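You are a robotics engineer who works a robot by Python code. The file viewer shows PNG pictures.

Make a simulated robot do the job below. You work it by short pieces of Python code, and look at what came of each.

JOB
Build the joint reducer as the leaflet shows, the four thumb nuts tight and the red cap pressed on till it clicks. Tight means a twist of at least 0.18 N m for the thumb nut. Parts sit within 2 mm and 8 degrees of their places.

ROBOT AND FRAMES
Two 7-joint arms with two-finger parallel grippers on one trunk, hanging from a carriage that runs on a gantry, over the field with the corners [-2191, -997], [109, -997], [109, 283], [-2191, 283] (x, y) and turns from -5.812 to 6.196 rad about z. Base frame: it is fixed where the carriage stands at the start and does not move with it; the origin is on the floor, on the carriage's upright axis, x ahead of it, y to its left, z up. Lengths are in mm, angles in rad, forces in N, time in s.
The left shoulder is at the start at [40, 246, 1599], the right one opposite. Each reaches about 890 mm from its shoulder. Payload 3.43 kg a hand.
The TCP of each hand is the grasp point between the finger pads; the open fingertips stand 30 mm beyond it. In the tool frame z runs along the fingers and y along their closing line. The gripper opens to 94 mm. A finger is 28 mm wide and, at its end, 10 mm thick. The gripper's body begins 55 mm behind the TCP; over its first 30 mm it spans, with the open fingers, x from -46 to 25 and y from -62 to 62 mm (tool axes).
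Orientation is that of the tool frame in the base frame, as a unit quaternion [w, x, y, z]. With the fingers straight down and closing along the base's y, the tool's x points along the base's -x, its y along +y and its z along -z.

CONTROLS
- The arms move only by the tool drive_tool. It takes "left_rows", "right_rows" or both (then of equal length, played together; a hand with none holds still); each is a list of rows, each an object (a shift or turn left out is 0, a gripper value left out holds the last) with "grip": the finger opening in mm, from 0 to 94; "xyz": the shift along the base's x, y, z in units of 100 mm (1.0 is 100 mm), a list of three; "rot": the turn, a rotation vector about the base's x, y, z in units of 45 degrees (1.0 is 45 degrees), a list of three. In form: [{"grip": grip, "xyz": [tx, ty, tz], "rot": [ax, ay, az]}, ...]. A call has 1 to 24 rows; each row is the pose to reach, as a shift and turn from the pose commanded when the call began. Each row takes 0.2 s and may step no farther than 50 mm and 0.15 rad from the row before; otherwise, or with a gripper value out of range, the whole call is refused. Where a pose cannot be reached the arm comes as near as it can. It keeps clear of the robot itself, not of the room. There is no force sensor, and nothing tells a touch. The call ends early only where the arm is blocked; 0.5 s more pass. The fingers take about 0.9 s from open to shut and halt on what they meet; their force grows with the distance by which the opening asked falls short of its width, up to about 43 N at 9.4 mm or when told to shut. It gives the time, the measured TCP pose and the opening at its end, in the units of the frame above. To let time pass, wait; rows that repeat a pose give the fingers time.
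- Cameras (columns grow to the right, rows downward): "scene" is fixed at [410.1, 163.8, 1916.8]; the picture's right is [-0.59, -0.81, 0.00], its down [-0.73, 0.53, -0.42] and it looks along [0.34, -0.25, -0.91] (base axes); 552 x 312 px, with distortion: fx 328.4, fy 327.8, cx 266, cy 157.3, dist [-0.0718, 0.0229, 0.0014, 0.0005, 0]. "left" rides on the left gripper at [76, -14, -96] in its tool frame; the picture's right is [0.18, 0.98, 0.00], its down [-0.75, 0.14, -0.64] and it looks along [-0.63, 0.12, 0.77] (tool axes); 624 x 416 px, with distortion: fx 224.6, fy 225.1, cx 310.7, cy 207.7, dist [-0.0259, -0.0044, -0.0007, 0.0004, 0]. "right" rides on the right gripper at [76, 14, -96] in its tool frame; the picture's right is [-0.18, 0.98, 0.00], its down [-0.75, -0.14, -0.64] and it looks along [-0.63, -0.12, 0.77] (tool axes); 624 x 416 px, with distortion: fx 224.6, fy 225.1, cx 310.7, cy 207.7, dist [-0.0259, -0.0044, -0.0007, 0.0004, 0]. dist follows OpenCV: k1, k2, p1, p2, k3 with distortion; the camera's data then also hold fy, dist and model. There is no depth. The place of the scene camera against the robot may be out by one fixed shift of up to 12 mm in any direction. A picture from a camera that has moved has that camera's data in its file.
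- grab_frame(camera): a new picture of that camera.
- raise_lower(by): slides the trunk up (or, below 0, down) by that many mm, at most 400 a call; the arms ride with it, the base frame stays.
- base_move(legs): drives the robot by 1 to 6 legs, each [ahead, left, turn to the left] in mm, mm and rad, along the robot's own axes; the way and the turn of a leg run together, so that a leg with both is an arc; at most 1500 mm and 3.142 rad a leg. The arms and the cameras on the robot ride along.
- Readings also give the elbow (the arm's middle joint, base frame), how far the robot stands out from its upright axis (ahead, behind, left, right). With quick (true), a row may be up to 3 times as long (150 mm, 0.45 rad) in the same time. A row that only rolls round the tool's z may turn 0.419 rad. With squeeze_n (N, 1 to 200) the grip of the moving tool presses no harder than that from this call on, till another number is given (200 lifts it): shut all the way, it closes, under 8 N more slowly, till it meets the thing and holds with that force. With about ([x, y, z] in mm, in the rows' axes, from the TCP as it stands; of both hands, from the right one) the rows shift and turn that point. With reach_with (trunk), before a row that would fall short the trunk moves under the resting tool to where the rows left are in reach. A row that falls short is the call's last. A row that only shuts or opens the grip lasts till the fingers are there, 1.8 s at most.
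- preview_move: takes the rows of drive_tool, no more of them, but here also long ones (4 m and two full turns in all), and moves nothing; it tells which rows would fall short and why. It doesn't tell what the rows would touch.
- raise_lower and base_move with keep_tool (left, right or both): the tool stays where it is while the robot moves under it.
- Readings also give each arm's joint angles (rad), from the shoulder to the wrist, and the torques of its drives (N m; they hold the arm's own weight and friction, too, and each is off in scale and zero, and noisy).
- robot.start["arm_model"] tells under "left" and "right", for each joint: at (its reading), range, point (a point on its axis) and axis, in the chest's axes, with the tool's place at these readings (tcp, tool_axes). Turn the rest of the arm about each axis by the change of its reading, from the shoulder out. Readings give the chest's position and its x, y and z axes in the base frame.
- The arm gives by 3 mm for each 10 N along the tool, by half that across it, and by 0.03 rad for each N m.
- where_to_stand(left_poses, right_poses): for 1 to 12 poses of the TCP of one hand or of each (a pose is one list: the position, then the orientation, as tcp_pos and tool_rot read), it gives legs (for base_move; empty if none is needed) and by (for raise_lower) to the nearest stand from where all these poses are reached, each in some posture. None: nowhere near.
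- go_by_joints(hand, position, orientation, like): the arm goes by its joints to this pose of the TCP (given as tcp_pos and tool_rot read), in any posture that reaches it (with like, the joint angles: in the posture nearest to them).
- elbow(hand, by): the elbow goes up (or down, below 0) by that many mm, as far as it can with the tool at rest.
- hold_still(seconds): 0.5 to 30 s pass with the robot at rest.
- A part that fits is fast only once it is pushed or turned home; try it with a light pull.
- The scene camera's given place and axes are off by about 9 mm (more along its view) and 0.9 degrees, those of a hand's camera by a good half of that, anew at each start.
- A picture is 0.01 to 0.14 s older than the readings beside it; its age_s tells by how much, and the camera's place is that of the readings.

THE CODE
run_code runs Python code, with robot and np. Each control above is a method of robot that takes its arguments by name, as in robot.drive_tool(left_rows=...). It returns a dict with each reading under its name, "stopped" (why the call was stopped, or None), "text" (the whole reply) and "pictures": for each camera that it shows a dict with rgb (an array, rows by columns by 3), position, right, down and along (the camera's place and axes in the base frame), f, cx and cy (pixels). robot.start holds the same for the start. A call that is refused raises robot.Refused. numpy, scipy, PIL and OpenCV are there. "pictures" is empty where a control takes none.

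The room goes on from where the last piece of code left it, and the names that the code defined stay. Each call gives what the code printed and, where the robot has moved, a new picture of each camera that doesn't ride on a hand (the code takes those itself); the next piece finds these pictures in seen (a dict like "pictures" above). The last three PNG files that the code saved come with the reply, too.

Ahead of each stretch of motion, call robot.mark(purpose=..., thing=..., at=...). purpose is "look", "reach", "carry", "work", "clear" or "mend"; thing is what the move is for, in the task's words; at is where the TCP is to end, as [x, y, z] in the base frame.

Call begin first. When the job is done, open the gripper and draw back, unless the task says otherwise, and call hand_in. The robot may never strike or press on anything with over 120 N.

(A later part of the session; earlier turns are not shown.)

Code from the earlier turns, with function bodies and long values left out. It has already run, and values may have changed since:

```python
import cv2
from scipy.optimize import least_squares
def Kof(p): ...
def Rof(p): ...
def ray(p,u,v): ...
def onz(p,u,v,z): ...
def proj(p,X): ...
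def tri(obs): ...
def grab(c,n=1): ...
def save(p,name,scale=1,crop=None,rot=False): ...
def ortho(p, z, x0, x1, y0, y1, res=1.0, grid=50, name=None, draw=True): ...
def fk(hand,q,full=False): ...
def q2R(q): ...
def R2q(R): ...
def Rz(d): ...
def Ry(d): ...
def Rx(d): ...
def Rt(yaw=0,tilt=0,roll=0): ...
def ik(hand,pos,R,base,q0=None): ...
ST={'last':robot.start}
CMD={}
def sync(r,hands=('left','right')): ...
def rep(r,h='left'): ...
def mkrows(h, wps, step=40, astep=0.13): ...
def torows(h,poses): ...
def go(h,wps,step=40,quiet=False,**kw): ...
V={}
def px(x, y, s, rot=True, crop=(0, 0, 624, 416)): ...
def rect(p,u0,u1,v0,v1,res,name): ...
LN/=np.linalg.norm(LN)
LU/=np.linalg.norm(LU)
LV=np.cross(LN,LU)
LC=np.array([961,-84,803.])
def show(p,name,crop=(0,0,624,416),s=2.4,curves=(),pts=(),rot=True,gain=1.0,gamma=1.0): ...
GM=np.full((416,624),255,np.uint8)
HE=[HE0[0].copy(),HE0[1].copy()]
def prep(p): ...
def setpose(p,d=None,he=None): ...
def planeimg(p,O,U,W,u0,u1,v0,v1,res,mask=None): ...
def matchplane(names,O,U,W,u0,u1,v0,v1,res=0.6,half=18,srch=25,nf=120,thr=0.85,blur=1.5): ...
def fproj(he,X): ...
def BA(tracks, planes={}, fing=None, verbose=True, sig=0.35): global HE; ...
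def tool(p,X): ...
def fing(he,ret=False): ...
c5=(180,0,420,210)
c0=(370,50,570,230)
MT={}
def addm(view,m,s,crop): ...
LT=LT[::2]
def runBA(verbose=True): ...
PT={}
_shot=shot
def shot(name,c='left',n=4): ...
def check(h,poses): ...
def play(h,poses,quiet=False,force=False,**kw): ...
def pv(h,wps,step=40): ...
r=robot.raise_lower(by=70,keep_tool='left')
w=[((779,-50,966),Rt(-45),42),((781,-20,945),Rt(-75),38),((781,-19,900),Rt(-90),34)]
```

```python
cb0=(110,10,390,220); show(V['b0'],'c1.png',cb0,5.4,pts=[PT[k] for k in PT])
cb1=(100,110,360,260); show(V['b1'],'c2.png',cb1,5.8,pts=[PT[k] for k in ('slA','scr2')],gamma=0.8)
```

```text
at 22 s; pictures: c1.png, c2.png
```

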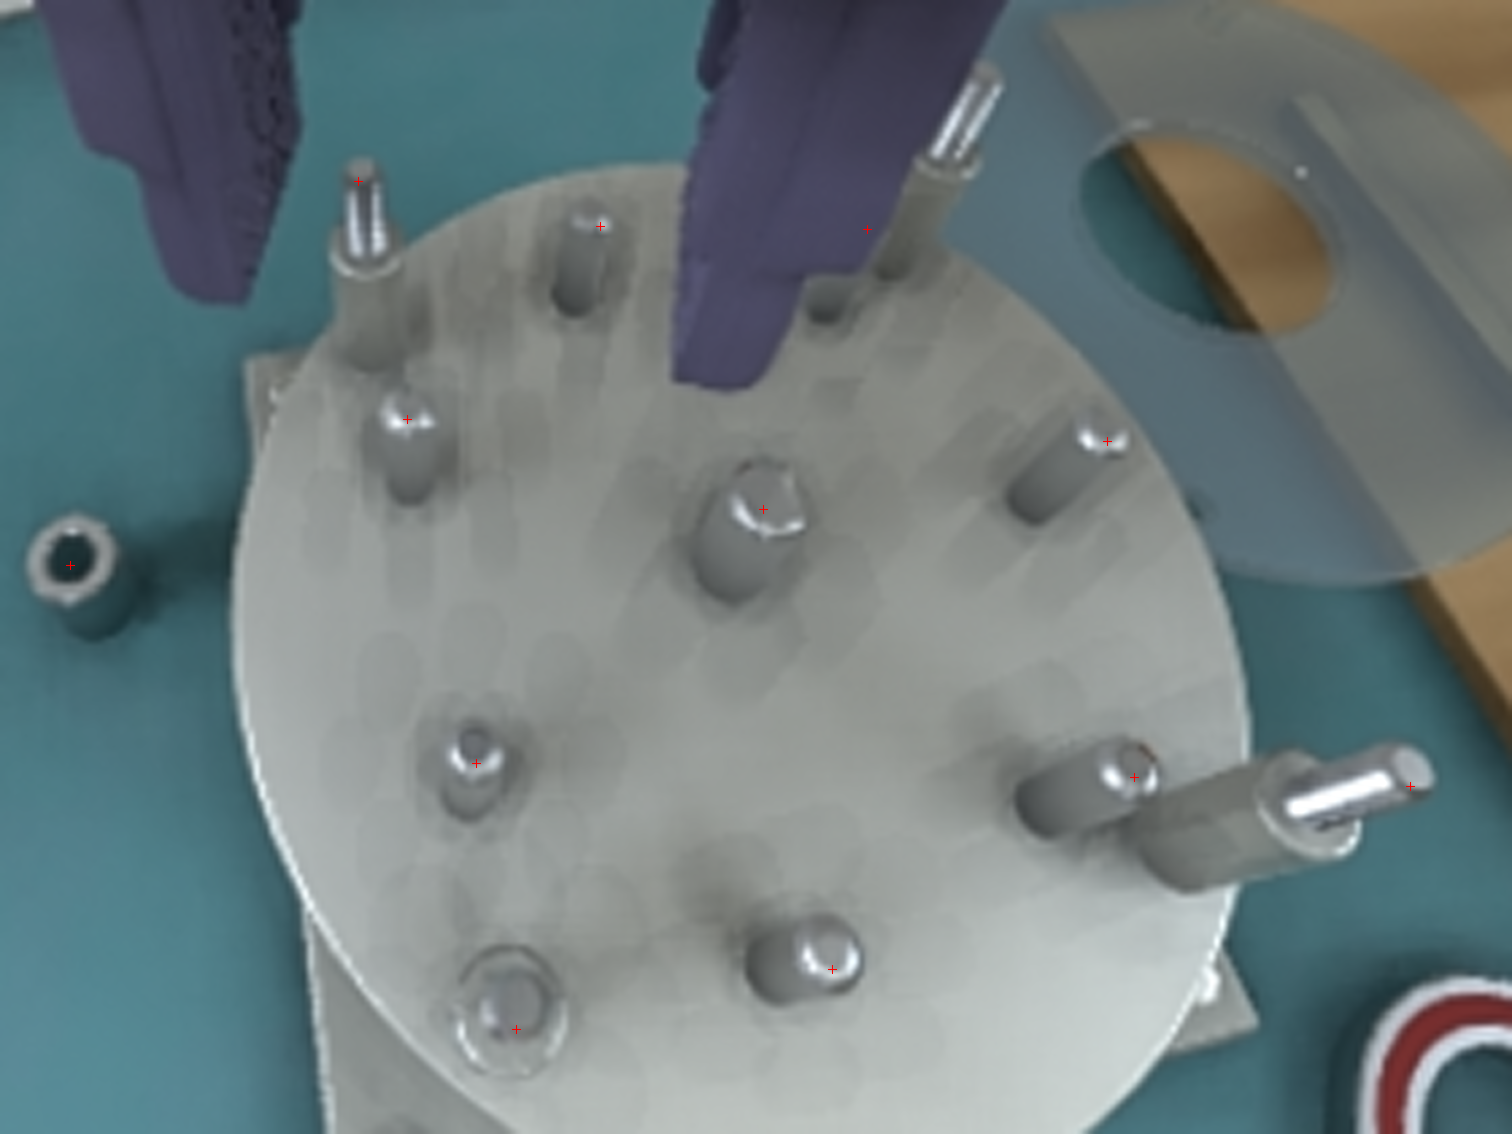

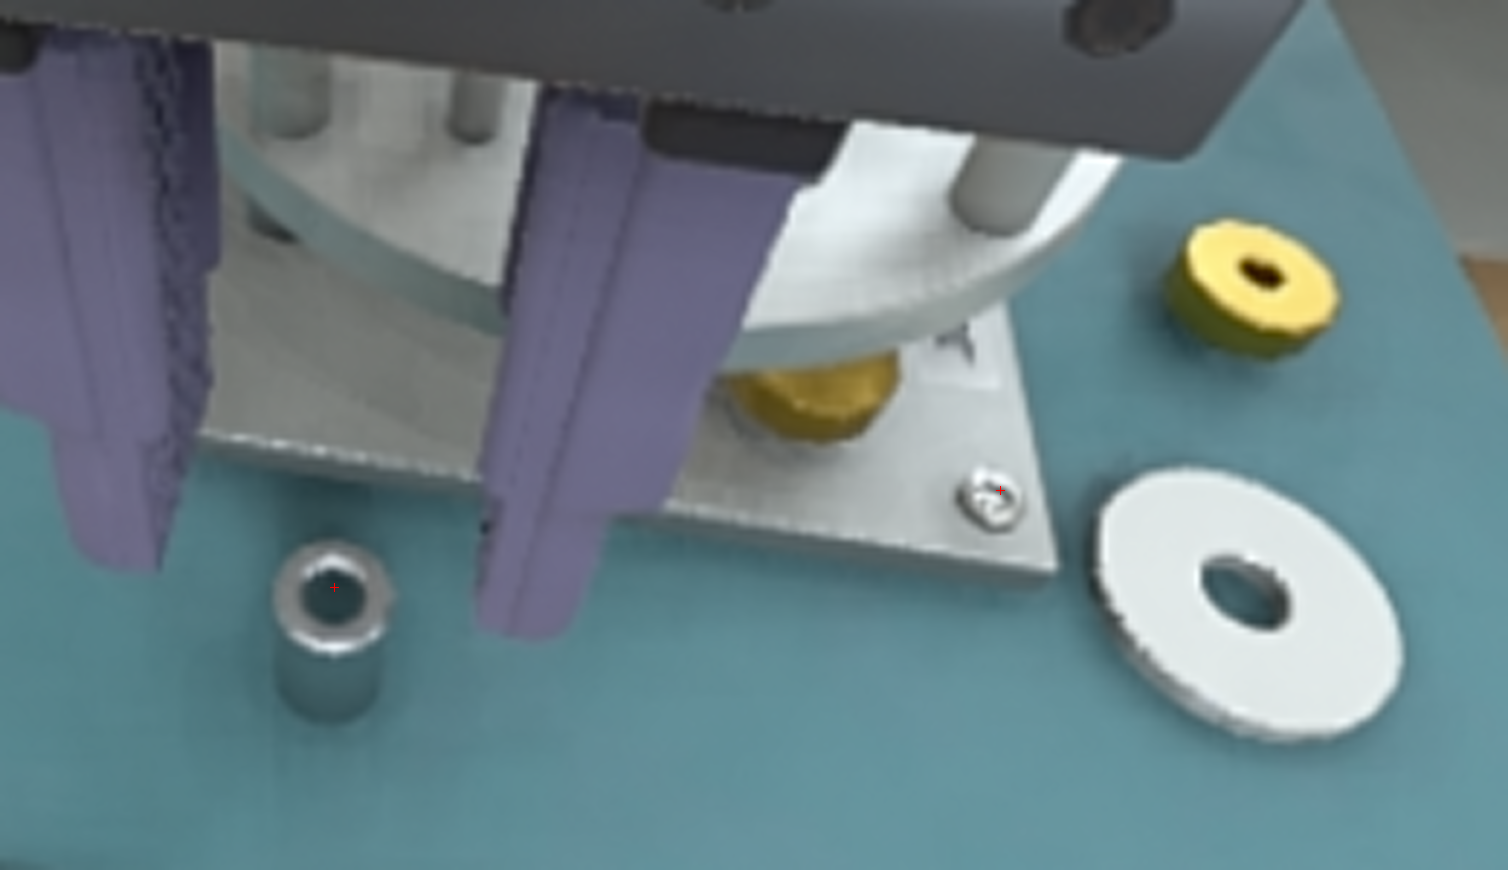

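```python
addm('b0',{'p0':(1106,431),'p2':(592,213),'p3':(407,405),'p4':(475,743),'p5':(830,950),'p6':(1135,765),'sh':(768,492),'s0':(985,76),'s1':(363,168),'s2':(514,1003),'s3':(1412,768),'slA':(72,557)},5.4,cb0)
addm('b1',{'slA':(334,595),'scr2':(993,497),'nutA':(1262,272),'wash':(1247,592),'cor2':(1057,571)},5.8,cb1)
addm('a0',{'nutA':(1058,851),'wash':(808,1020),'cor2':(733,926),'cor3':(1275,513)},7,c0)
addm('a5',{'cor2':(111,1183)},6,c5)
addm('b0',{'cor3':(1258,1024)},5.4,cb0)
addm('b1',{'slB':(1444,887)},2.4,(0,0,624,416)); addm('a0',{'slB':(239,809)},2,(0,0,624,416))
addm('a5',{'slC':(50,647),'slD':(161,388),'slE':(321,372)},2.4,(0,0,624,416)); addm('b0',{'slE':(156,512)},2.4,(0,0,624,416)); addm('a1',{'slE':(47,911)},2.4,(0,0,624,416))
MT['slC']['L0']=np.array([200+(574+.5)/6-.5,120+(681+.5)/6-.5])
T2=matchplane(['b1','a4','b0','a3'],LC+22*LN*0+np.array([0,0,0]),LU,LV,-205,205,8,295,srch=45) if False else []
Xl,pl=BA(LT,{'leaf':(list(range(len(LT))),LC,LN)},fing,False)
c=Xl.mean(0); n=np.linalg.svd(Xl-c)[2][2]; n*=np.sign(n[2]); LN=n; LU=np.cross([0,0,1],LN); LU/=np.linalg.norm(LU); LV=np.cross(LN,LU); LC=LC-((LC-c)@n)*n; print(LC,LN)
GMopen=GM.copy()
LT=matchplane(['b1','a3','a2','a4','b0','a1','a0','S0'],LC,LU,LV,-205,205,15,300,srch=10,nf=50,half=22,thr=0.92)
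print(len(LT),{k:sum(k in t for t in LT) for k in V})
runBA()
b1=V['b1']
print('dark foot',onz(b1,*px(280,238,5.8,True,cb1),828),onz(b1,*px(248,205,5.8,True,cb1),828))
```

```text
[943.77284239 -85.61121767 812.91858582] [-0.86379145 -0.08078849  0.49733043]
187 {'L0': 0, 'R0': 0, 'a0': 131, 'a1': 113, 'a2': 72, 'a3': 92, 'a4': 86, 'a5': 0, 'S0': 121, 'b0': 9, 'b1': 34}
it 11 HE t [  80.09   -9.36 -101.29] +- [0.28 0.24 0.45] rot deg [ 0.2  -0.25  0.15] +- [0.06 0.06 0.05]
  L0 1 med px 0.02 d [0. 0. 0.] [ 0. -0.  0.]
  S0 121 med px 0.08 d [  7.4 -12.1  -7.6] [ 0.01  0.01 -0.58]
  a0 150 med px 0.08 d [ 0.6 -0.8  0.7] [ 0.01  0.01 -0.03]
  a1 114 med px 0.04 d [-0.2  0.4  1.4] [-0.01 -0.04  0.04]
  a2 72 med px 0.05 d [-0.3 -0.6  0.2] [-0.05 -0.03  0.02]
  a3 92 med px 0.05 d [-0.8  0.2 -1.4] [-0.    0.03  0.  ]
  a4 86 med px 0.04 d [ 0.4  0.3 -0.2] [-0.06  0.03 -0.01]
  a5 16 med px 0.29 d [ 0.4  0.  -0.6] [-0.   -0.01  0.01]
  b0 23 med px 0.17 d [-0.9  0.3 -0.6] [ 0.06 -0.04 -0.07]
  b1 40 med px 0.05 d [0.8 0.2 0.5] [0.02 0.02 0.  ]
fing [13.46 29.61 47.35] [-0.4 -0.4 -1.1 -0.6  0.6  0.2 -0.3 -0.   0.3 -1.   1.4]
p0 [ 750.8 -179.2  901. ] {'a5': [0.2, -0.3], 'a0': [-0.1, 0.3], 'b0': [0.0, 0.4]}
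p1 [ 792.4 -160.1  899.7] {'a5': [0.1, -0.0], 'a0': [-0.1, 0.2]}
p2 [ 801.1 -115.5  900.6] {'a5': [0.2, 0.3], 'a0': [-0.4, 0.1], 'b0': [-0.1, -0.2]}
p3 [774.9 -79.7 898.4] {'a5': [0.1, 0.2], 'a0': [-0.8, 0.3], 'b0': [0.0, -0.2]}
p4 [728.6 -80.1 899.5] {'a5': [-0.3, 0.3], 'a0': [0.3, -0.1], 'b0': [-0.0, -0.4]}
p5 [ 700.1 -115.7  899.4] {'a5': [0.1, 0.1], 'a0': [-0.2, 0.0], 'b0': [-0.1, -0.0]}
p6 [ 710.5 -160.4  899.8] {'a5': [0.2, -0.4], 'a0': [-0.2, 0.7], 'b0': [0.1, 0.5]}
sh [ 751.6 -127.2  900.4] {'a5': [-0.1, 0.1], 'a0': [-0.0, 1.2], 'b0': [0.1, -0.3]}
s1 [800.4 -78.  924.1] {'a5': [-0.1, 0.0], 'a0': [0.1, 0.6], 'b0': [0.1, -0.2]}
s2 [701.6 -77.4 922. ] {'a5': [-0.3, 0.3], 'a0': [0.5, -0.2], 'b0': [-0.1, -0.4]}
s3 [ 701.9 -176.2  924.5] {'a5': [-0.0, -0.3], 'a0': [0.1, 0.4], 'b0': [0.2, 0.2]}
scr2 [685.1 -61.9 829.1] {'a5': [-0.4, 0.1], 'a0': [0.2, -0.2], 'b1': [-0.2, -0.1]}
s0 [ 799.2 -175.6  924.8] {'a0': [0.0, 0.1], 'b0': [0.0, -0.1]}
slA [781.9 -18.7 844.1] {'a5': [0.1, -0.3], 'a0': [0.1, 0.0], 'b0': [-0.0, 0.0], 'b1': [0.1, 0.1]}
nutA [ 632.7 -116.3  832.7] {'b1': [0.0, 0.0], 'a0': [0.0, -0.1]}
wash [645.6 -56.3 822.9] {'b1': [0.1, 0.1], 'a0': [0.0, -0.2]}
cor2 [675.8 -52.8 825.6] {'b1': [0.1, 0.1], 'a0': [0.4, -0.5], 'a5': [-0.2, -0.1]}
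cor3 [ 676.5 -202.9  821.3] {'a0': [-0.1, 0.3], 'b0': [0.1, -0.1]}
slB [599.   24.4 842.9] {'b1': [-0.1, -0.1], 'a0': [-0.1, 0.3]}
slC [730.5 200.1 852.3] {'a5': [-0.0, -0.0], 'L0': [0.0, 0.0]}
slE [937.2 223.2 844.6] {'a5': [0.4, -0.2], 'b0': [0.1, 0.4], 'a1': [-0.1, -0.3]}
dark foot [804.1477449  -94.86959508 828.        ] [ 811.56191653 -101.85664411  828.        ]
at 22 s; pictures: none, as the robot has not moved
```

```python
def cerr(name): p=V[name]; return p['tt']-p['cmd'][0]
print(cerr('b1'))
robot.mark(purpose='reach',thing='sleeve',at=[782,-19,861])
go('left',[(np.array([781.9,-18.7,861.5])-cerr('b1')*[1,1,0.5],None,30),(None,None,0)],step=20)
shot('b2',n=8); show(V['b2'],'c1.png',(100,110,440,270),4.4,gamma=0.7)
```

```text
[1.39928529 1.32101923 0.06713401]
t 23.2 tcp [782.5, -20.4, 862.1] err [ 2.  -0.4  0.6] roterr [-0.08 -0.08  0.08] gap 14.7 q [ 0.22  0.38  0.52  1.03 -0.94 -1.31 -0.25] chest [105.1, 49.6, 1440.3] stopped None
at 23 s; pictures: scene, c1.png
```

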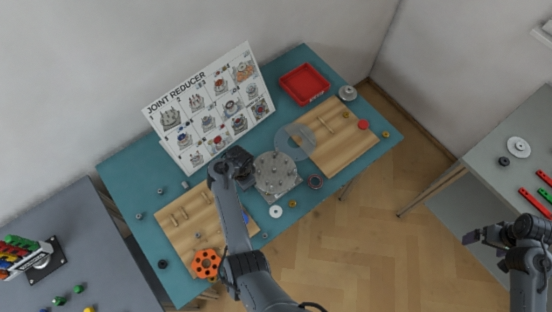

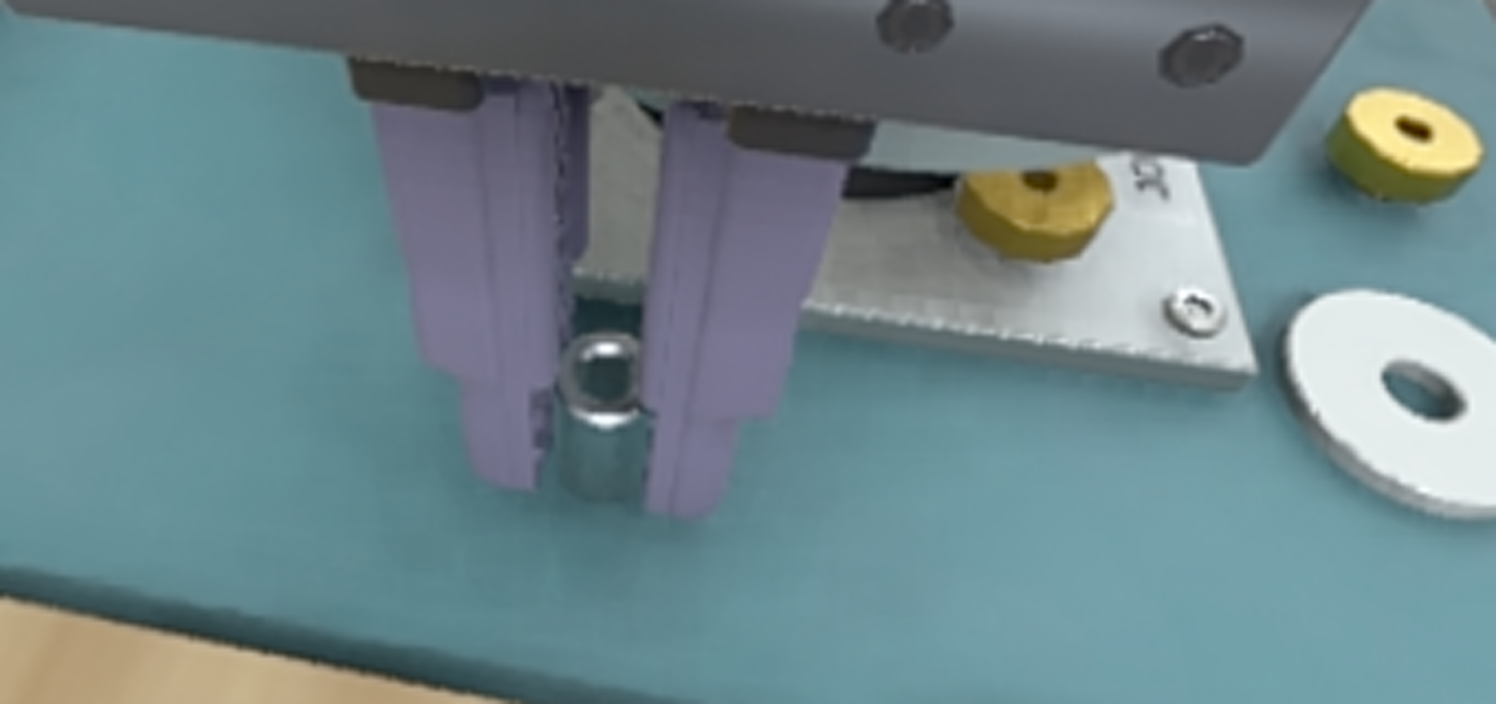

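```python
from scipy.ndimage import map_coordinates
def circ(c,r,a0=0,a1=360,n=60,R=None):
    t=np.radians(np.linspace(a0,a1,n)); P=np.c_[r*np.cos(t),r*np.sin(t),0*t]
    return np.array(c,float)+(P if R is None else P@R.T)
def edges(p,P,srch=3,w=None,sign=0,thr=4,mask=None):
    # P: ordered 3D curve; returns index, edge px, normal
    uv=proj(p,P); T=np.gradient(uv,axis=0); N=np.c_[T[:,1],-T[:,0]]; N/=np.linalg.norm(N,axis=1,keepdims=True)+1e-9
    cen=uv.mean(0); 
    if np.sum((uv-cen)*N)<0: N=-N
    s=np.arange(-srch-1,srch+1.01,0.25); Q=uv[:,None,:]+s[None,:,None]*N[:,None,:]
    img=np.asarray(p['rgb'],float); ok=(Q[...,0].min(1)>1)&(Q[...,0].max(1)<img.shape[1]-2)&(Q[...,1].min(1)>1)&(Q[...,1].max(1)<img.shape[0]-2)
    pr=np.stack([map_coordinates(img[...,c],[Q[...,1],Q[...,0]],order=3 if False else 1,mode='nearest') for c in range(3)],-1)
    d=(pr[:,8:]-pr[:,:-8])/2; sc=s[4:-4]
    g=np.linalg.norm(d,axis=-1) if w is None else (d@np.array(w,float))*(sign or 1)
    if w is not None and sign==0: g=np.abs(g)
    j=g.argmax(1); ok&=(j>0)&(j<len(sc)-1)&(g.max(1)>thr)
    off=np.zeros(len(uv))
    for i in np.where(ok)[0]:
        ww=np.clip(g[i]-0.6*g[i,j[i]],0,None)*(np.abs(sc-sc[j[i]])<1.3); off[i]=(ww*sc).sum()/ww.sum()
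    E=uv+off[:,None]*N
    if mask is not None: ok&=mask[np.clip(np.round(E[:,1]).astype(int),0,415),np.clip(np.round(E[:,0]).astype(int),0,623)]>0
    return np.where(ok)[0],E[ok],N[ok]
def fitedges(items,x0,prior=None,srch=(4,2.5,1.5),verbose=True):
    # items: list of (view, curvefn(x)->P, dict(kw))
    x=np.array(x0,float)
    for s in srch:
        ob=[edges(p,fn(x),s,**kw) for p,fn,kw in items]
        def f(xx):
            o=[np.sum((proj(p,fn(xx)[i])-E)*N,1) for (p,fn,kw),(i,E,N) in zip(items,ob) if len(i)]
            if prior is not None: o.append(0.3*(xx-np.array(x0))/np.array(prior))
            return np.concatenate(o)
        so=least_squares(f,x,loss='cauchy',f_scale=0.35); x=so.x
    if verbose: print('fit',np.round(x,2),'n',[len(o[0]) for o in ob],'med',round(float(np.median(np.abs(so.fun))),2))
    return x
def fmask(p,grow=2):
    a=np.asarray(p['rgb'],float); m=((a[...,2]>a[...,1]*1.13)&(a[...,0]>a[...,1]*0.98)&(a[...,0]<a[...,2])).astype(np.uint8)
    m=cv2.morphologyEx(m,cv2.MORPH_OPEN,np.ones((3,3),np.uint8)); m=cv2.dilate(m,np.ones((2*grow+1,2*grow+1),np.uint8))
    M=np.where(m>0,0,255).astype(np.uint8)
    cv2.fillPoly(M,[np.round([px(x,y,2.4) for x,y in [(285,0),(375,190),(378,230),(440,368),(1135,450),(1225,310),(1265,230),(1400,0)]]).astype(np.int32)],0)
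    return M
b2=V['b2']; cb2=(100,110,440,270)
addm('b2',{'scr2':(1195,311),'nutA':(1414,127),'wash':(1424,392),'cor2':(1257,372)},4.4,cb2)
runBA(False); print(np.round(HE[0],2),np.round(b2['d'][:3],2))
xp=fitedges([(V[k],lambda x:circ(x[:3],x[3],n=120),dict(mask=fmask(V[k]),thr=10)) for k in ('a5','b0','a0')],[751,-127,876,85])
print('nutB hole',onz(b2,*px(1040,180,4.4,True,cb2),838))
for q in [(870,197),(950,186),(660,128)]:
    P=onz(b2,*px(*q,4.4,True,cb2),825); print(P,np.linalg.norm(P[:2]-xp[:2]))
sl=onz(b2,*px(606,372,4.4,True,cb2),844); print('sleeve top',sl,'in tool',b2['Rt'].T@(sl-b2['tt']))
show(V['b1'],'c1.png',(250,150,360,260),8,[circ(xp[:3],xp[3],n=200),circ([xp[0],xp[1],867],xp[3],n=200),(circ([xp[0],xp[1],825],45,n=200),(255,0,0)),(circ([803,-102,825],8),(0,255,0))],gamma=0.6)
show(V['a5'],'c2.png',c5,4,[circ(xp[:3],xp[3],n=200)]+[circ([*PT['p%d'%i][:2],xp[2]],3.8) for i in range(7)]+[circ([*PT['s%d'%i][:2],xp[2]],7) for i in range(4)]+[circ([*PT['sh'][:2],xp[2]],6)])
```

```text
[  80.07   -9.36 -101.3 ] [ 0.05  0.22 -0.46]
fit [ 747.47 -126.07  878.53   79.4 ] n [8, 6, 58] med 0.36
nutB hole [712.61388581 -80.31963373 838.        ]
[740.05185031 -83.63512913 825.        ] 43.08282192991018
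[724.35744126 -89.76142257 825.        ] 43.04521371186658
[783.14032963 -95.87540049 825.        ] 46.735548361279385
sleeve top [782.54271082 -20.30657116 844.        ] in tool [-1.16514515  0.54554254 18.16467883]
at 23 s; pictures: c1.png, c2.png
```

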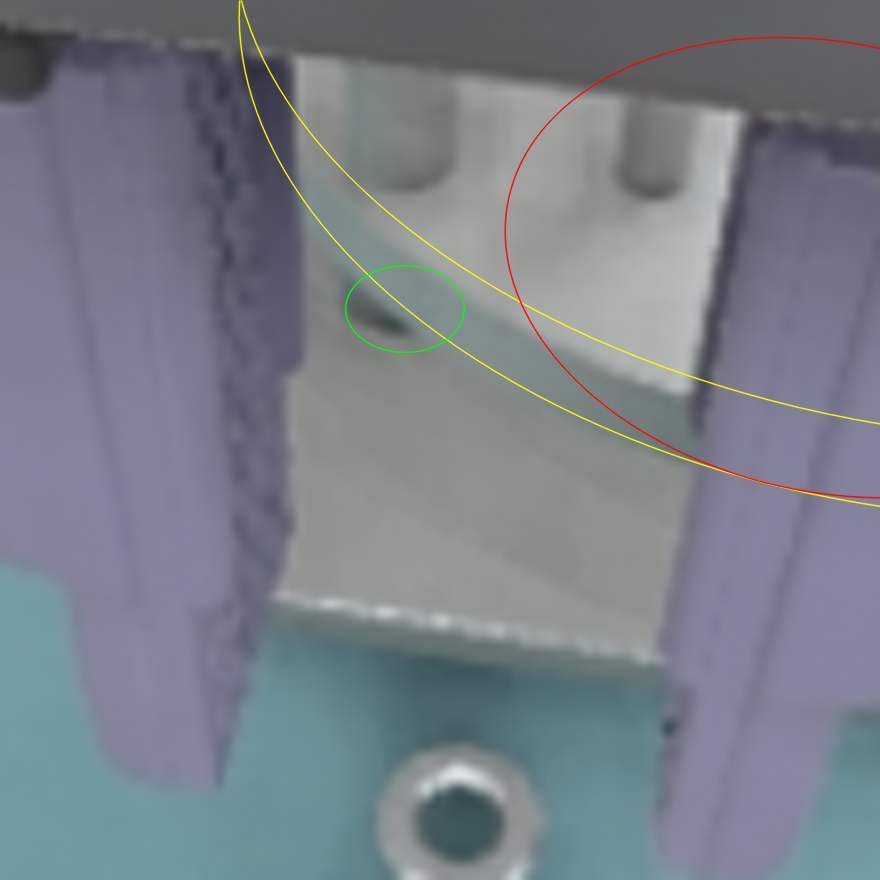

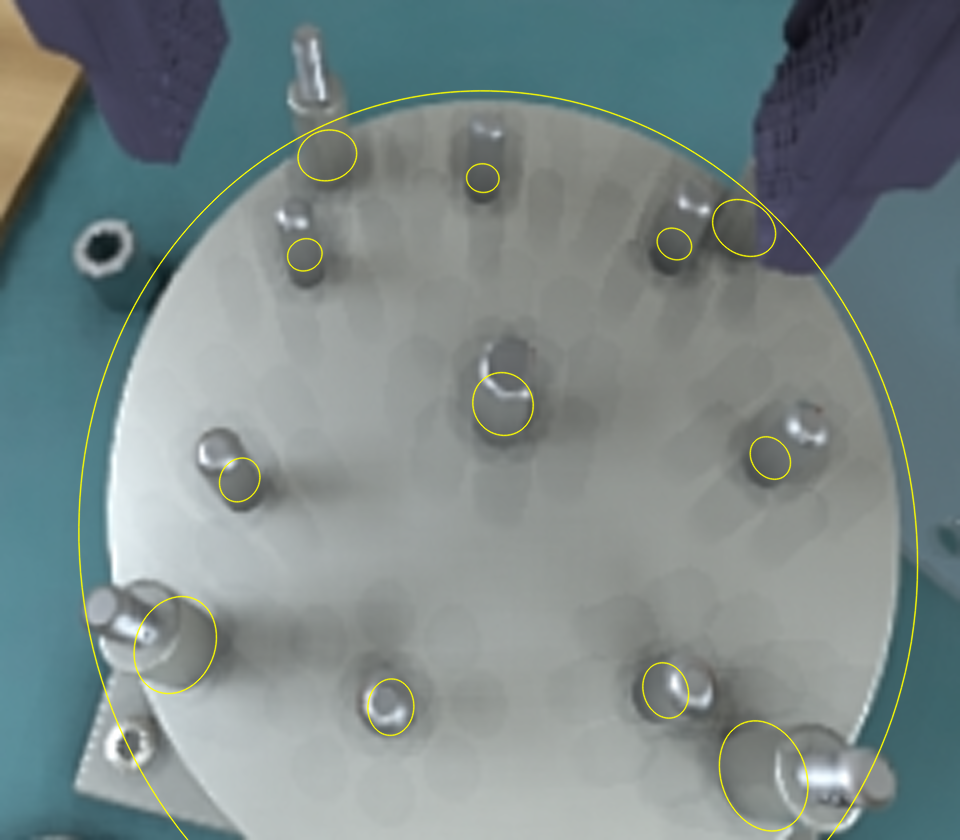

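```python
xp=fitedges([(V[k],lambda x:circ(x[:3],x[3],n=120),dict(mask=fmask(V[k]),thr=10)) for k in ('a5','b0','a0')],[751,-127,872,78],srch=(5,3,2,1.5))
def fixpts(x):
    cx,cy,th,rp,zp,rs,zs=x; d={'sh':np.array([cx,cy,zp])}
    for i in range(7): a=np.radians(th-90+i*360/7); d['p%d'%i]=np.array([cx+rp*np.cos(a),cy+rp*np.sin(a),zp])
    for i in range(4): a=np.radians(th-45+i*90); d['s%d'%i]=np.array([cx+rs*np.cos(a),cy+rs*np.sin(a),zs])
    return d
def f(x):
    d=fixpts(x); return np.concatenate([(proj(V[v],d[k])-uv)*(0.5 if v=='a0' else 1) for k in d for v,uv in MT[k].items()])
so=least_squares(f,[751,-127,0,52,900,70,924],loss='soft_l1',f_scale=.4); FX=so.x; print(np.round(FX,2),np.median(np.abs(so.fun))); FP=fixpts(FX)
def fixcurves(z0):
    return [circ([FX[0],FX[1],z0],xp[3],n=200)]+[circ([*FP['p%d'%i][:2],z0],4) for i in range(7)]+[circ([*FP['s%d'%i][:2],z0],6) for i in range(4)]+[circ([*FP['s%d'%i][:2],908],6) for i in range(4)]+[circ(FP['s%d'%i],2.5) for i in range(4)]+[circ([*FP['sh'][:2],z0],6),circ(FP['sh'],5)]+[circ(FP['p%d'%i],2.2) for i in range(7)]
show(V['b0'],'c2.png',cb0,5.4,fixcurves(xp[2]))
```

```text
fit [ 751.13 -126.97  871.18   78.44] n [83, 83, 109] med 0.2
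[ 7.5121e+02 -1.2728e+02  3.0000e-02  5.2380e+01  9.0012e+02  6.9940e+01
  9.2366e+02] 0.23095755707971932
at 23 s; pictures: c2.png
```

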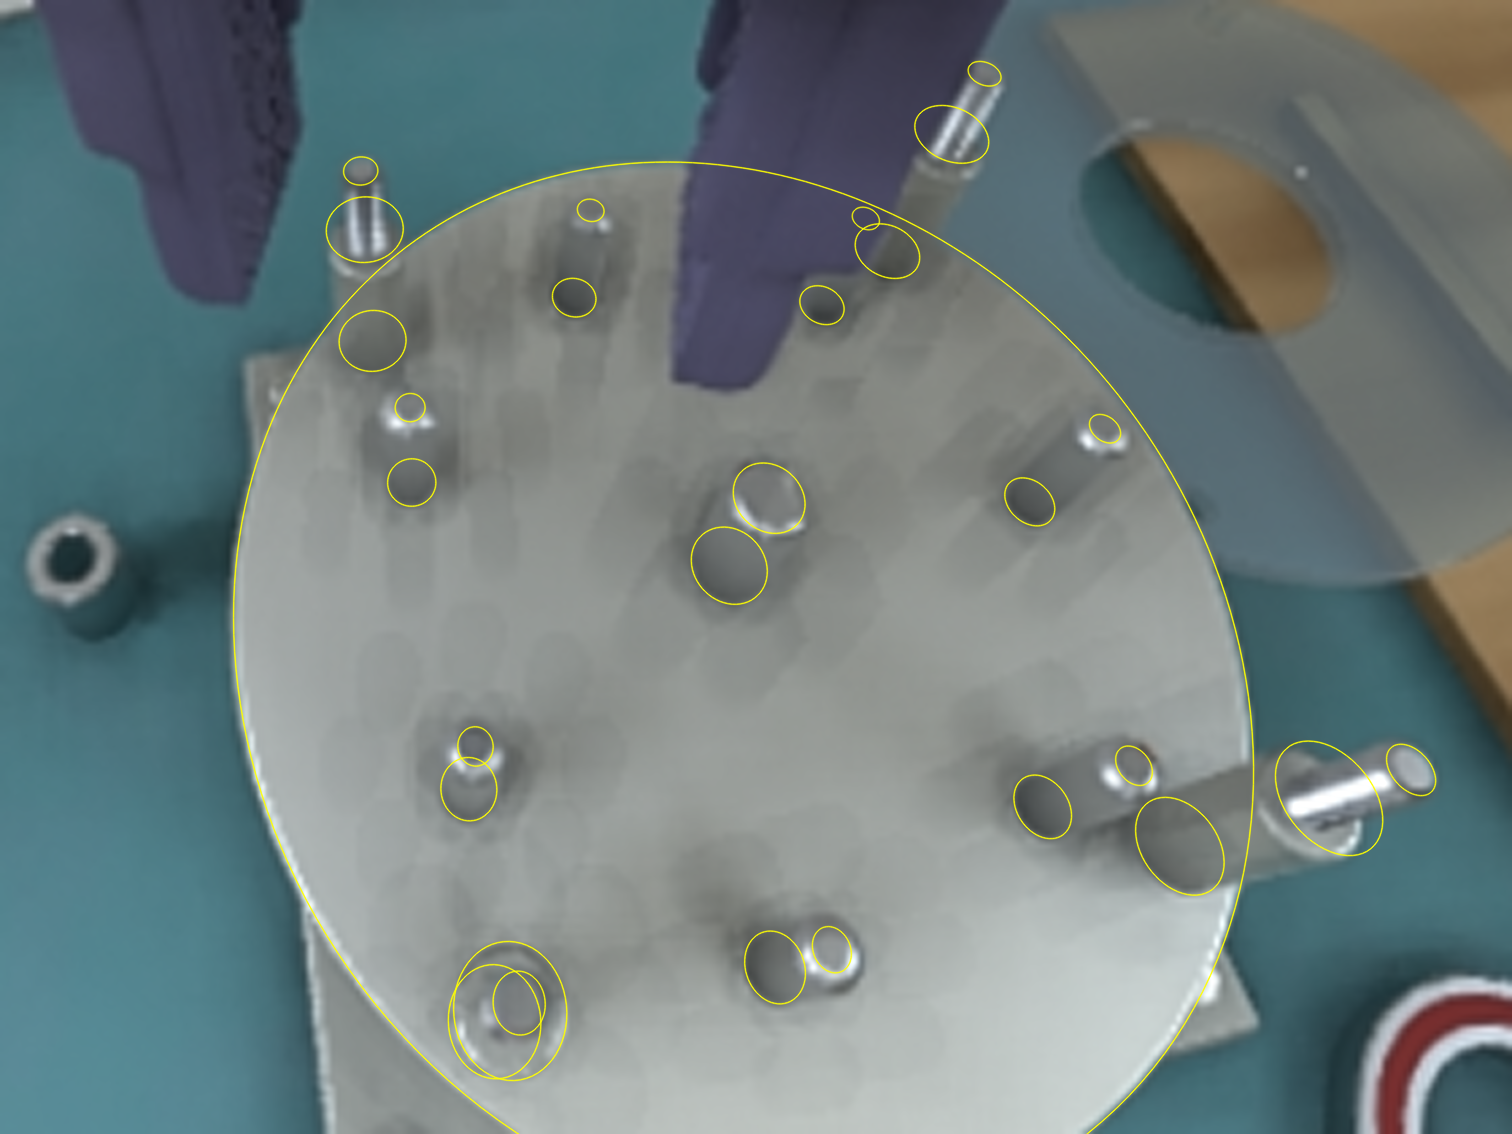

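```python
ZP=871.2; RP=78.45; C0=np.array([751.2,-127.15])
FX[:3]=[C0[0],C0[1],0]; FP=fixpts(FX)
def locate(name,extra=(),verbose=True):
    p=V[name]; p['d']=np.zeros(6); setpose(p); M=fmask(p)
    P=circ([*C0,ZP],RP,n=200); nrm=P[:,:2]-C0; vis=np.sum(nrm*(p['position'][:2]-P[:,:2]),1)<-60
    cs=[(P,vis)]+[(c,np.ones(len(c),bool)) for c in extra]
    d=np.zeros(3)
    for s in (4,2.5,1.5):
        ob=[]
        for c,v in cs:
            i,E,N=edges(p,c,s,thr=8,mask=M); k=v[i]; ob.append((c[i][k],E[k],N[k]))
        def f(x):
            setpose(p,np.r_[x,0,0,0]); return np.r_[np.concatenate([np.sum((proj(p,c)-E)*N,1) for c,E,N in ob]),x*0.5]
        so=least_squares(f,d,loss='cauchy',f_scale=0.35); d=so.x; p['d']=np.r_[d,0,0,0]; setpose(p)
    if verbose: print('locate',name,np.round(d,2),'n',[len(o[0]) for o in ob],'med',round(float(np.median(np.abs(so.fun))),2),'true tcp',np.round(p['tt'],2),'cmd err',np.round(cerr(name),2))
    return p
def tcirc(p,c,r,a0=0,a1=360,n=40,R=None): return tool(p,circ(c,r,a0,a1,n,R))
def around(p,X,w=70,h=50):
    u,v=proj(p,X); u=int(np.clip(u,w,624-w)); v=int(np.clip(v,h,416-h)); return (u-w,v-h,u+w,v+h)
robot.mark(purpose='carry',thing='sleeve',at=[802,-115,914])
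tg=FP['p2']+[0,1.2,46]
go('left',[((782,-21,935),None,None),((788,-42,972),None,None),((800,-100,973),None,None),(tg-[1,0,0],None,None,20)])
shot('b3',n=6); p=locate('b3')
H=np.array([-1.17,0.3,18.2])
show(p,'c1.png',around(p,tool(p,[0,0,40]),110,75),6.5,fixcurves(ZP)[:8]+[(circ(FP['p2'],4),(0,255,0)),(tcirc(p,H,8),(255,0,0)),(tcirc(p,H,4.2),(255,0,0)),(tcirc(p,H+[0,0,24],8),(255,0,0))],gamma=0.8)
```

```text
t 25.6 tcp [801.0, -113.4, 946.7] err [-0.3  0.9  0.6] roterr [ 0.08 -0.08  0.08] gap 14.6 q [ 0.44  0.27  0.55  1.08 -0.79 -1.6  -0.38] chest [105.0, 50.0, 1441.7] stopped None
locate b3 [2.29 1.91 1.32] n [94] med 0.1 true tcp [ 802.54 -111.37  948.58] cmd err [1.27 2.92 2.47]
at 26 s; pictures: scene, c1.png
```

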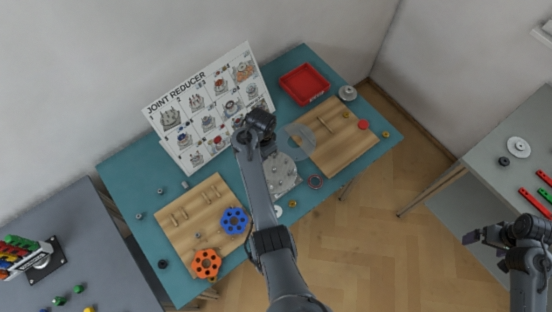

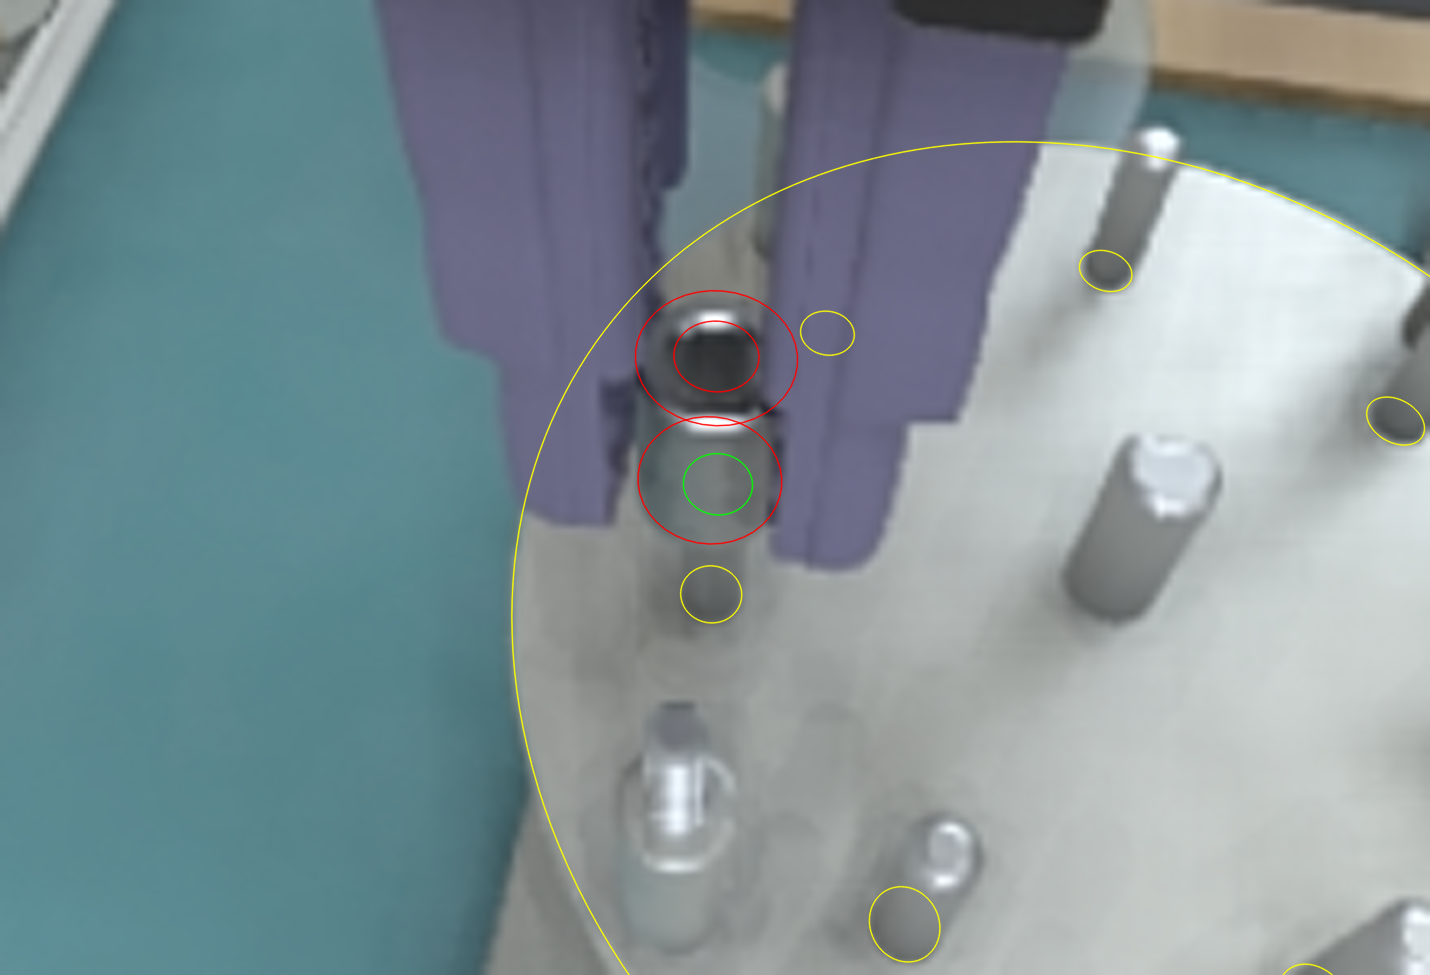

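```python
def offs(p,Hb,T):
    e=np.array(T,float)-tool(p,Hb); print('part at',np.round(tool(p,Hb),2),'to go',np.round(e,2)); return e
H=np.array([-1.2,0.35,18.2]); Hb=H+[0,0,24]
e=offs(p,Hb,FP['p2']+[0,0,2])
go('left',[(CMD['left'][0]+e,None,None)])
shot('b4',n=6); p=locate('b4'); e=offs(p,Hb,FP['p2']+[0,0,2])
show(p,'c1.png',around(p,tool(p,[0,0,40]),80,55),6,fixcurves(ZP)[:8]+[(circ(FP['p2'],4),(0,255,0)),(tcirc(p,H,4.2),(255,0,0)),(tcirc(p,Hb,8),(255,0,0))],gamma=0.8)
```

```text
part at [ 802.93 -112.52  906.38] to go [-0.66 -2.98 -4.26]
t 26.2 tcp [800.7, -117.2, 943.7] err [0.1 0.1 1.8] roterr [0.32 0.   0.16] gap 14.6 q [ 0.44  0.28  0.53  1.06 -0.78 -1.58 -0.37] chest [105.0, 50.3, 1441.8] stopped None
locate b4 [ 1.99  1.29 -0.27] n [102] med 0.1 true tcp [ 802.36 -114.68  944.07] cmd err [1.75 2.59 2.21]
part at [ 802.74 -115.69  901.86] to go [-0.47  0.19  0.26]
at 26 s; pictures: scene, c1.png
```

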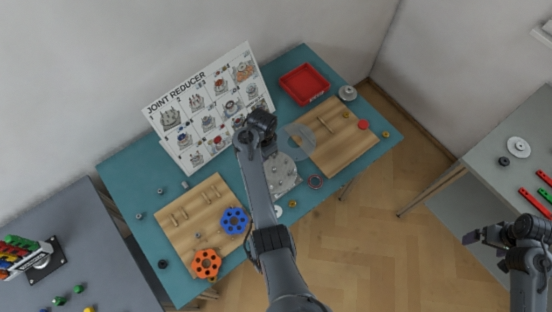

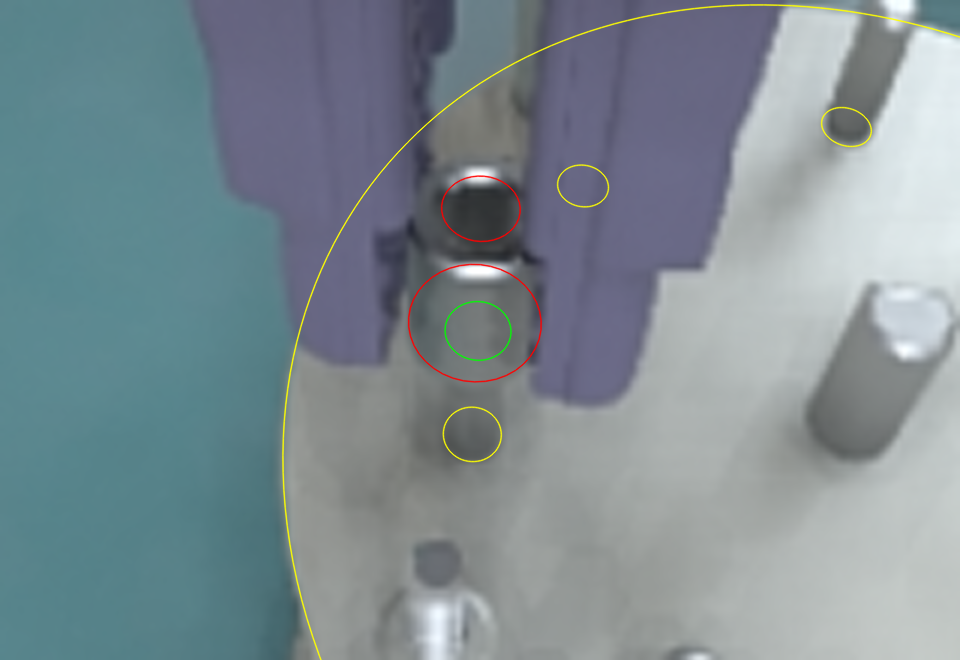

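```python
def zerr(): return ST['last']['left_tcp_pos'][2]-CMD['left'][0][2]
def rel(d,step=40,grip=None,R=None,quiet=False,**kw): return go('left',[(CMD['left'][0]+np.array(d,float),R,grip,step)],quiet=quiet,**kw)
z0=zerr()
rel([e[0],e[1],-10],5)
if zerr()-z0<3:
    rel([0,0,-20.3],10)
shot('b5',n=4); p=locate('b5'); e=offs(p,Hb,[*FP['p2'][:2],ZP])
show(p,'c1.png',around(p,tool(p,[0,0,40]),80,55),6,fixcurves(ZP)[:8]+[(circ(FP['p2'],2.2),(0,255,0)),(tcirc(p,H,4.2),(255,0,0)),(tcirc(p,Hb,8),(255,0,0))],gamma=0.8)
```

```text
t 27.2 tcp [800.4, -117.8, 932.5] err [ 0.3 -0.7  0.6] roterr [0.16 0.   0.16] gap 14.6 q [ 0.44  0.29  0.5   1.03 -0.76 -1.54 -0.37] chest [104.9, 50.1, 1441.5] stopped None
t 28.0 tcp [800.2, -115.7, 917.1] err [0.1 1.4 5.5] roterr [ 0.  0. -0.] gap 14.6 q [ 0.44  0.31  0.46  0.97 -0.74 -1.48 -0.38] chest [104.8, 50.3, 1441.9] stopped None
locate b5 [ 1.64  1.28 -1.47] n [87] med 0.14 true tcp [ 801.98 -114.35  915.64] cmd err [1.84 2.73 4.09]
part at [ 802.3  -115.56  873.44] to go [-0.02  0.07 -2.24]
at 28 s; pictures: scene, c1.png
```

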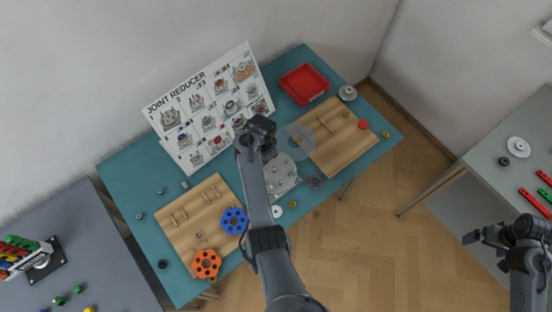

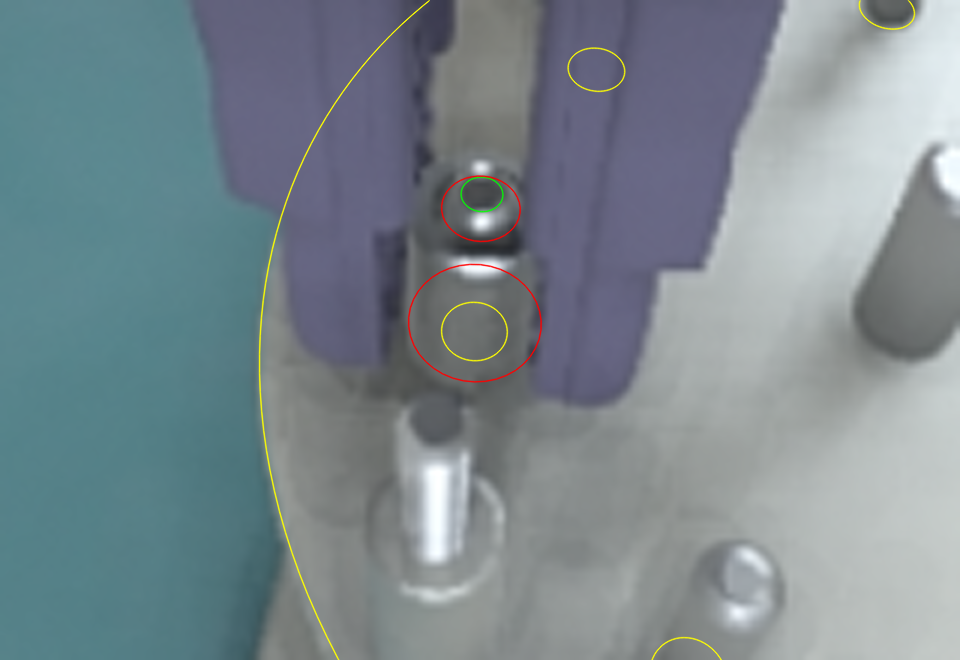

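```python
SH=26.0
robot.mark(purpose='clear',thing='sleeve',at=[800,-116,962])
c=CMD['left'][0]
go('left',[(c+[0,0,2.5],None,25),(c+[0,0,52],None,None,26)],quiet=True)
robot.mark(purpose='reach',thing='sleeve',at=[599,24,861])
go('left',[((770,-95,972),Rt(-84),32),((660,-15,955),Rt(-62),34),((606,18,915),Rt(-50),34),((598.5,23.5,885),Rt(-47),None,30),((598.5,23.5,861),None,None,24),(None,None,0)])
shot('c0',n=4); p=V['c0']
show(p,'c0.png',(0,0,624,270),2.2,gamma=0.8)
def inhand(p,ztop):
    z=(p['tt'][2]-ztop); return z
print('top z in tool',inhand(p,844))
H=np.array([0,0.3,inhand(p,844)]); Hb=H+[0,0,SH]
show(p,'c1.png',around(p,tool(p,[0,0,30]),50,36),9,[(tcirc(p,H,4.2),(255,0,0)),(tcirc(p,Hb,8),(255,0,0))],gamma=0.8)
```

```text
t 32.4 tcp [602.1, 23.2, 861.4] err [ 3.6 -0.3  0.4] roterr [-0.15 -0.06  0.08] gap 14.7 q [-0.24 -0.15  0.57  1.78 -0.11 -1.5  -0.29] chest [105.0, 50.0, 1441.6] stopped None
top z in tool 17.621828473092933
at 32 s; pictures: scene, c0.png, c1.png
```

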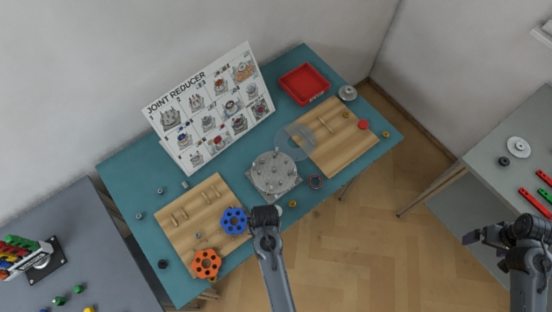

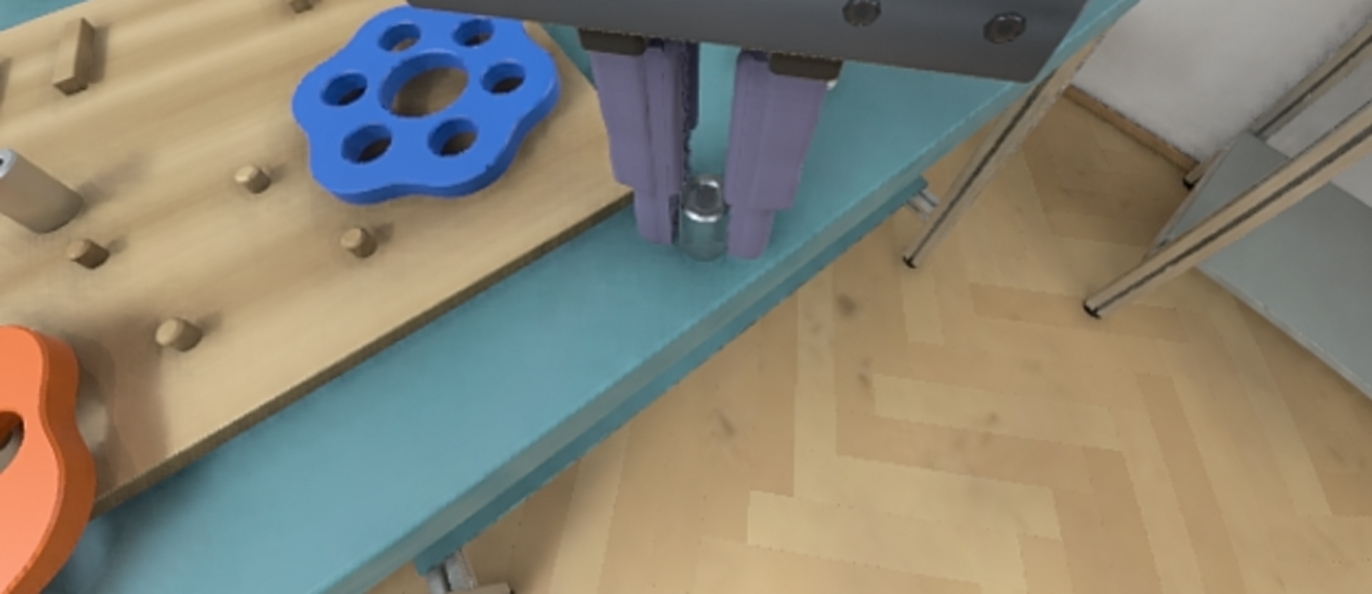

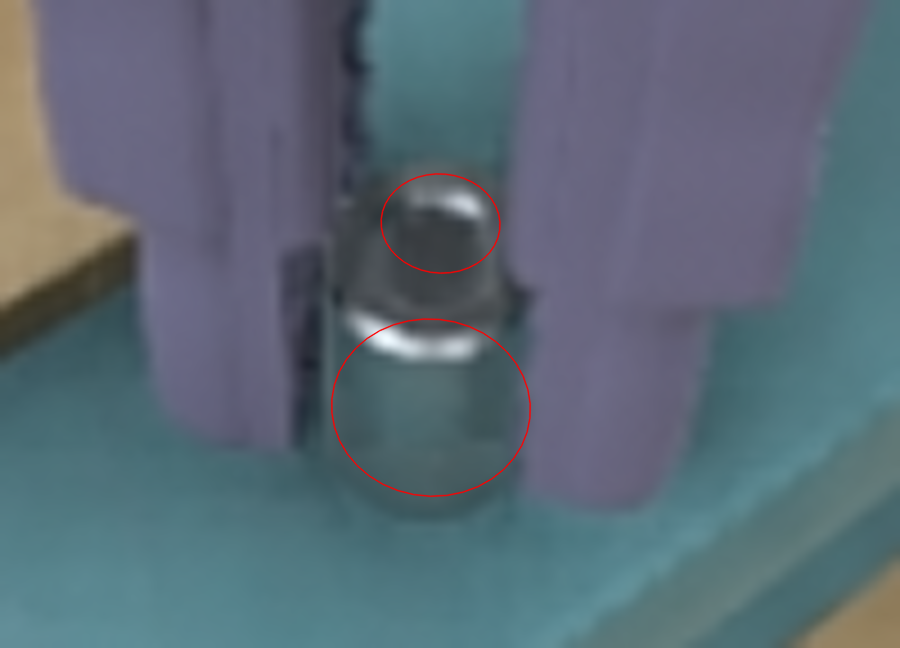

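```python
def totool(p,uv,z):
    o,d=ray(p,*uv); o=p['Rt'].T@(o-p['tt']); d=p['Rt'].T@d; return o+d*(z-o[2])/d[2]
H=np.array([2.3,0.4,17.8]); Hb=H+[0,0,SH]
def hover_pic(name,T,s=6,w=80,h=55):
    shot(name,n=5); p=locate(name); e=offs(p,Hb,T)
    show(p,'c1.png',around(p,tool(p,Hb),w,h),s,fixcurves(ZP)[:12]+[(circ(T,4),(0,255,0)),(tcirc(p,H,4.2,R=HR),(255,0,0)),(tcirc(p,Hb,8,R=HR),(255,0,0))],gamma=0.8)
    return p,e
HR=None
robot.mark(purpose='carry',thing='sleeve',at=[700,-115,916])
R=Rt(-47); T=FP['p5']+[0,0,3]; tg=T-R@Hb-[1.5,1.5,1.5]
go('left',[((602,20,900),None,None),((630,-35,955),None,None),((675,-95,968),None,None),(tg+[-2,2,12],None,None,25),(tg,None,None,12)])
p,e=hover_pic('c1',T)
```

```text
t 37.4 tcp [701.4, -119.8, 946.8] err [ 1.5 -0.9  1.4] roterr [-0.15 -0.06  0.08] gap 14.7 q [ 0.72  0.92 -0.97  1.35 -1.32 -0.43  1.97] chest [105.0, 50.0, 1441.3] stopped None
locate c1 [ 1.01  0.61 -0.74] n [75] med 0.11 true tcp [ 700.72 -118.66  945.9 ] cmd err [0.82 0.29 0.49]
part at [ 699.45 -116.79  902.1 ] to go [0.68 1.3  1.02]
at 37 s; pictures: scene, c1.png
```

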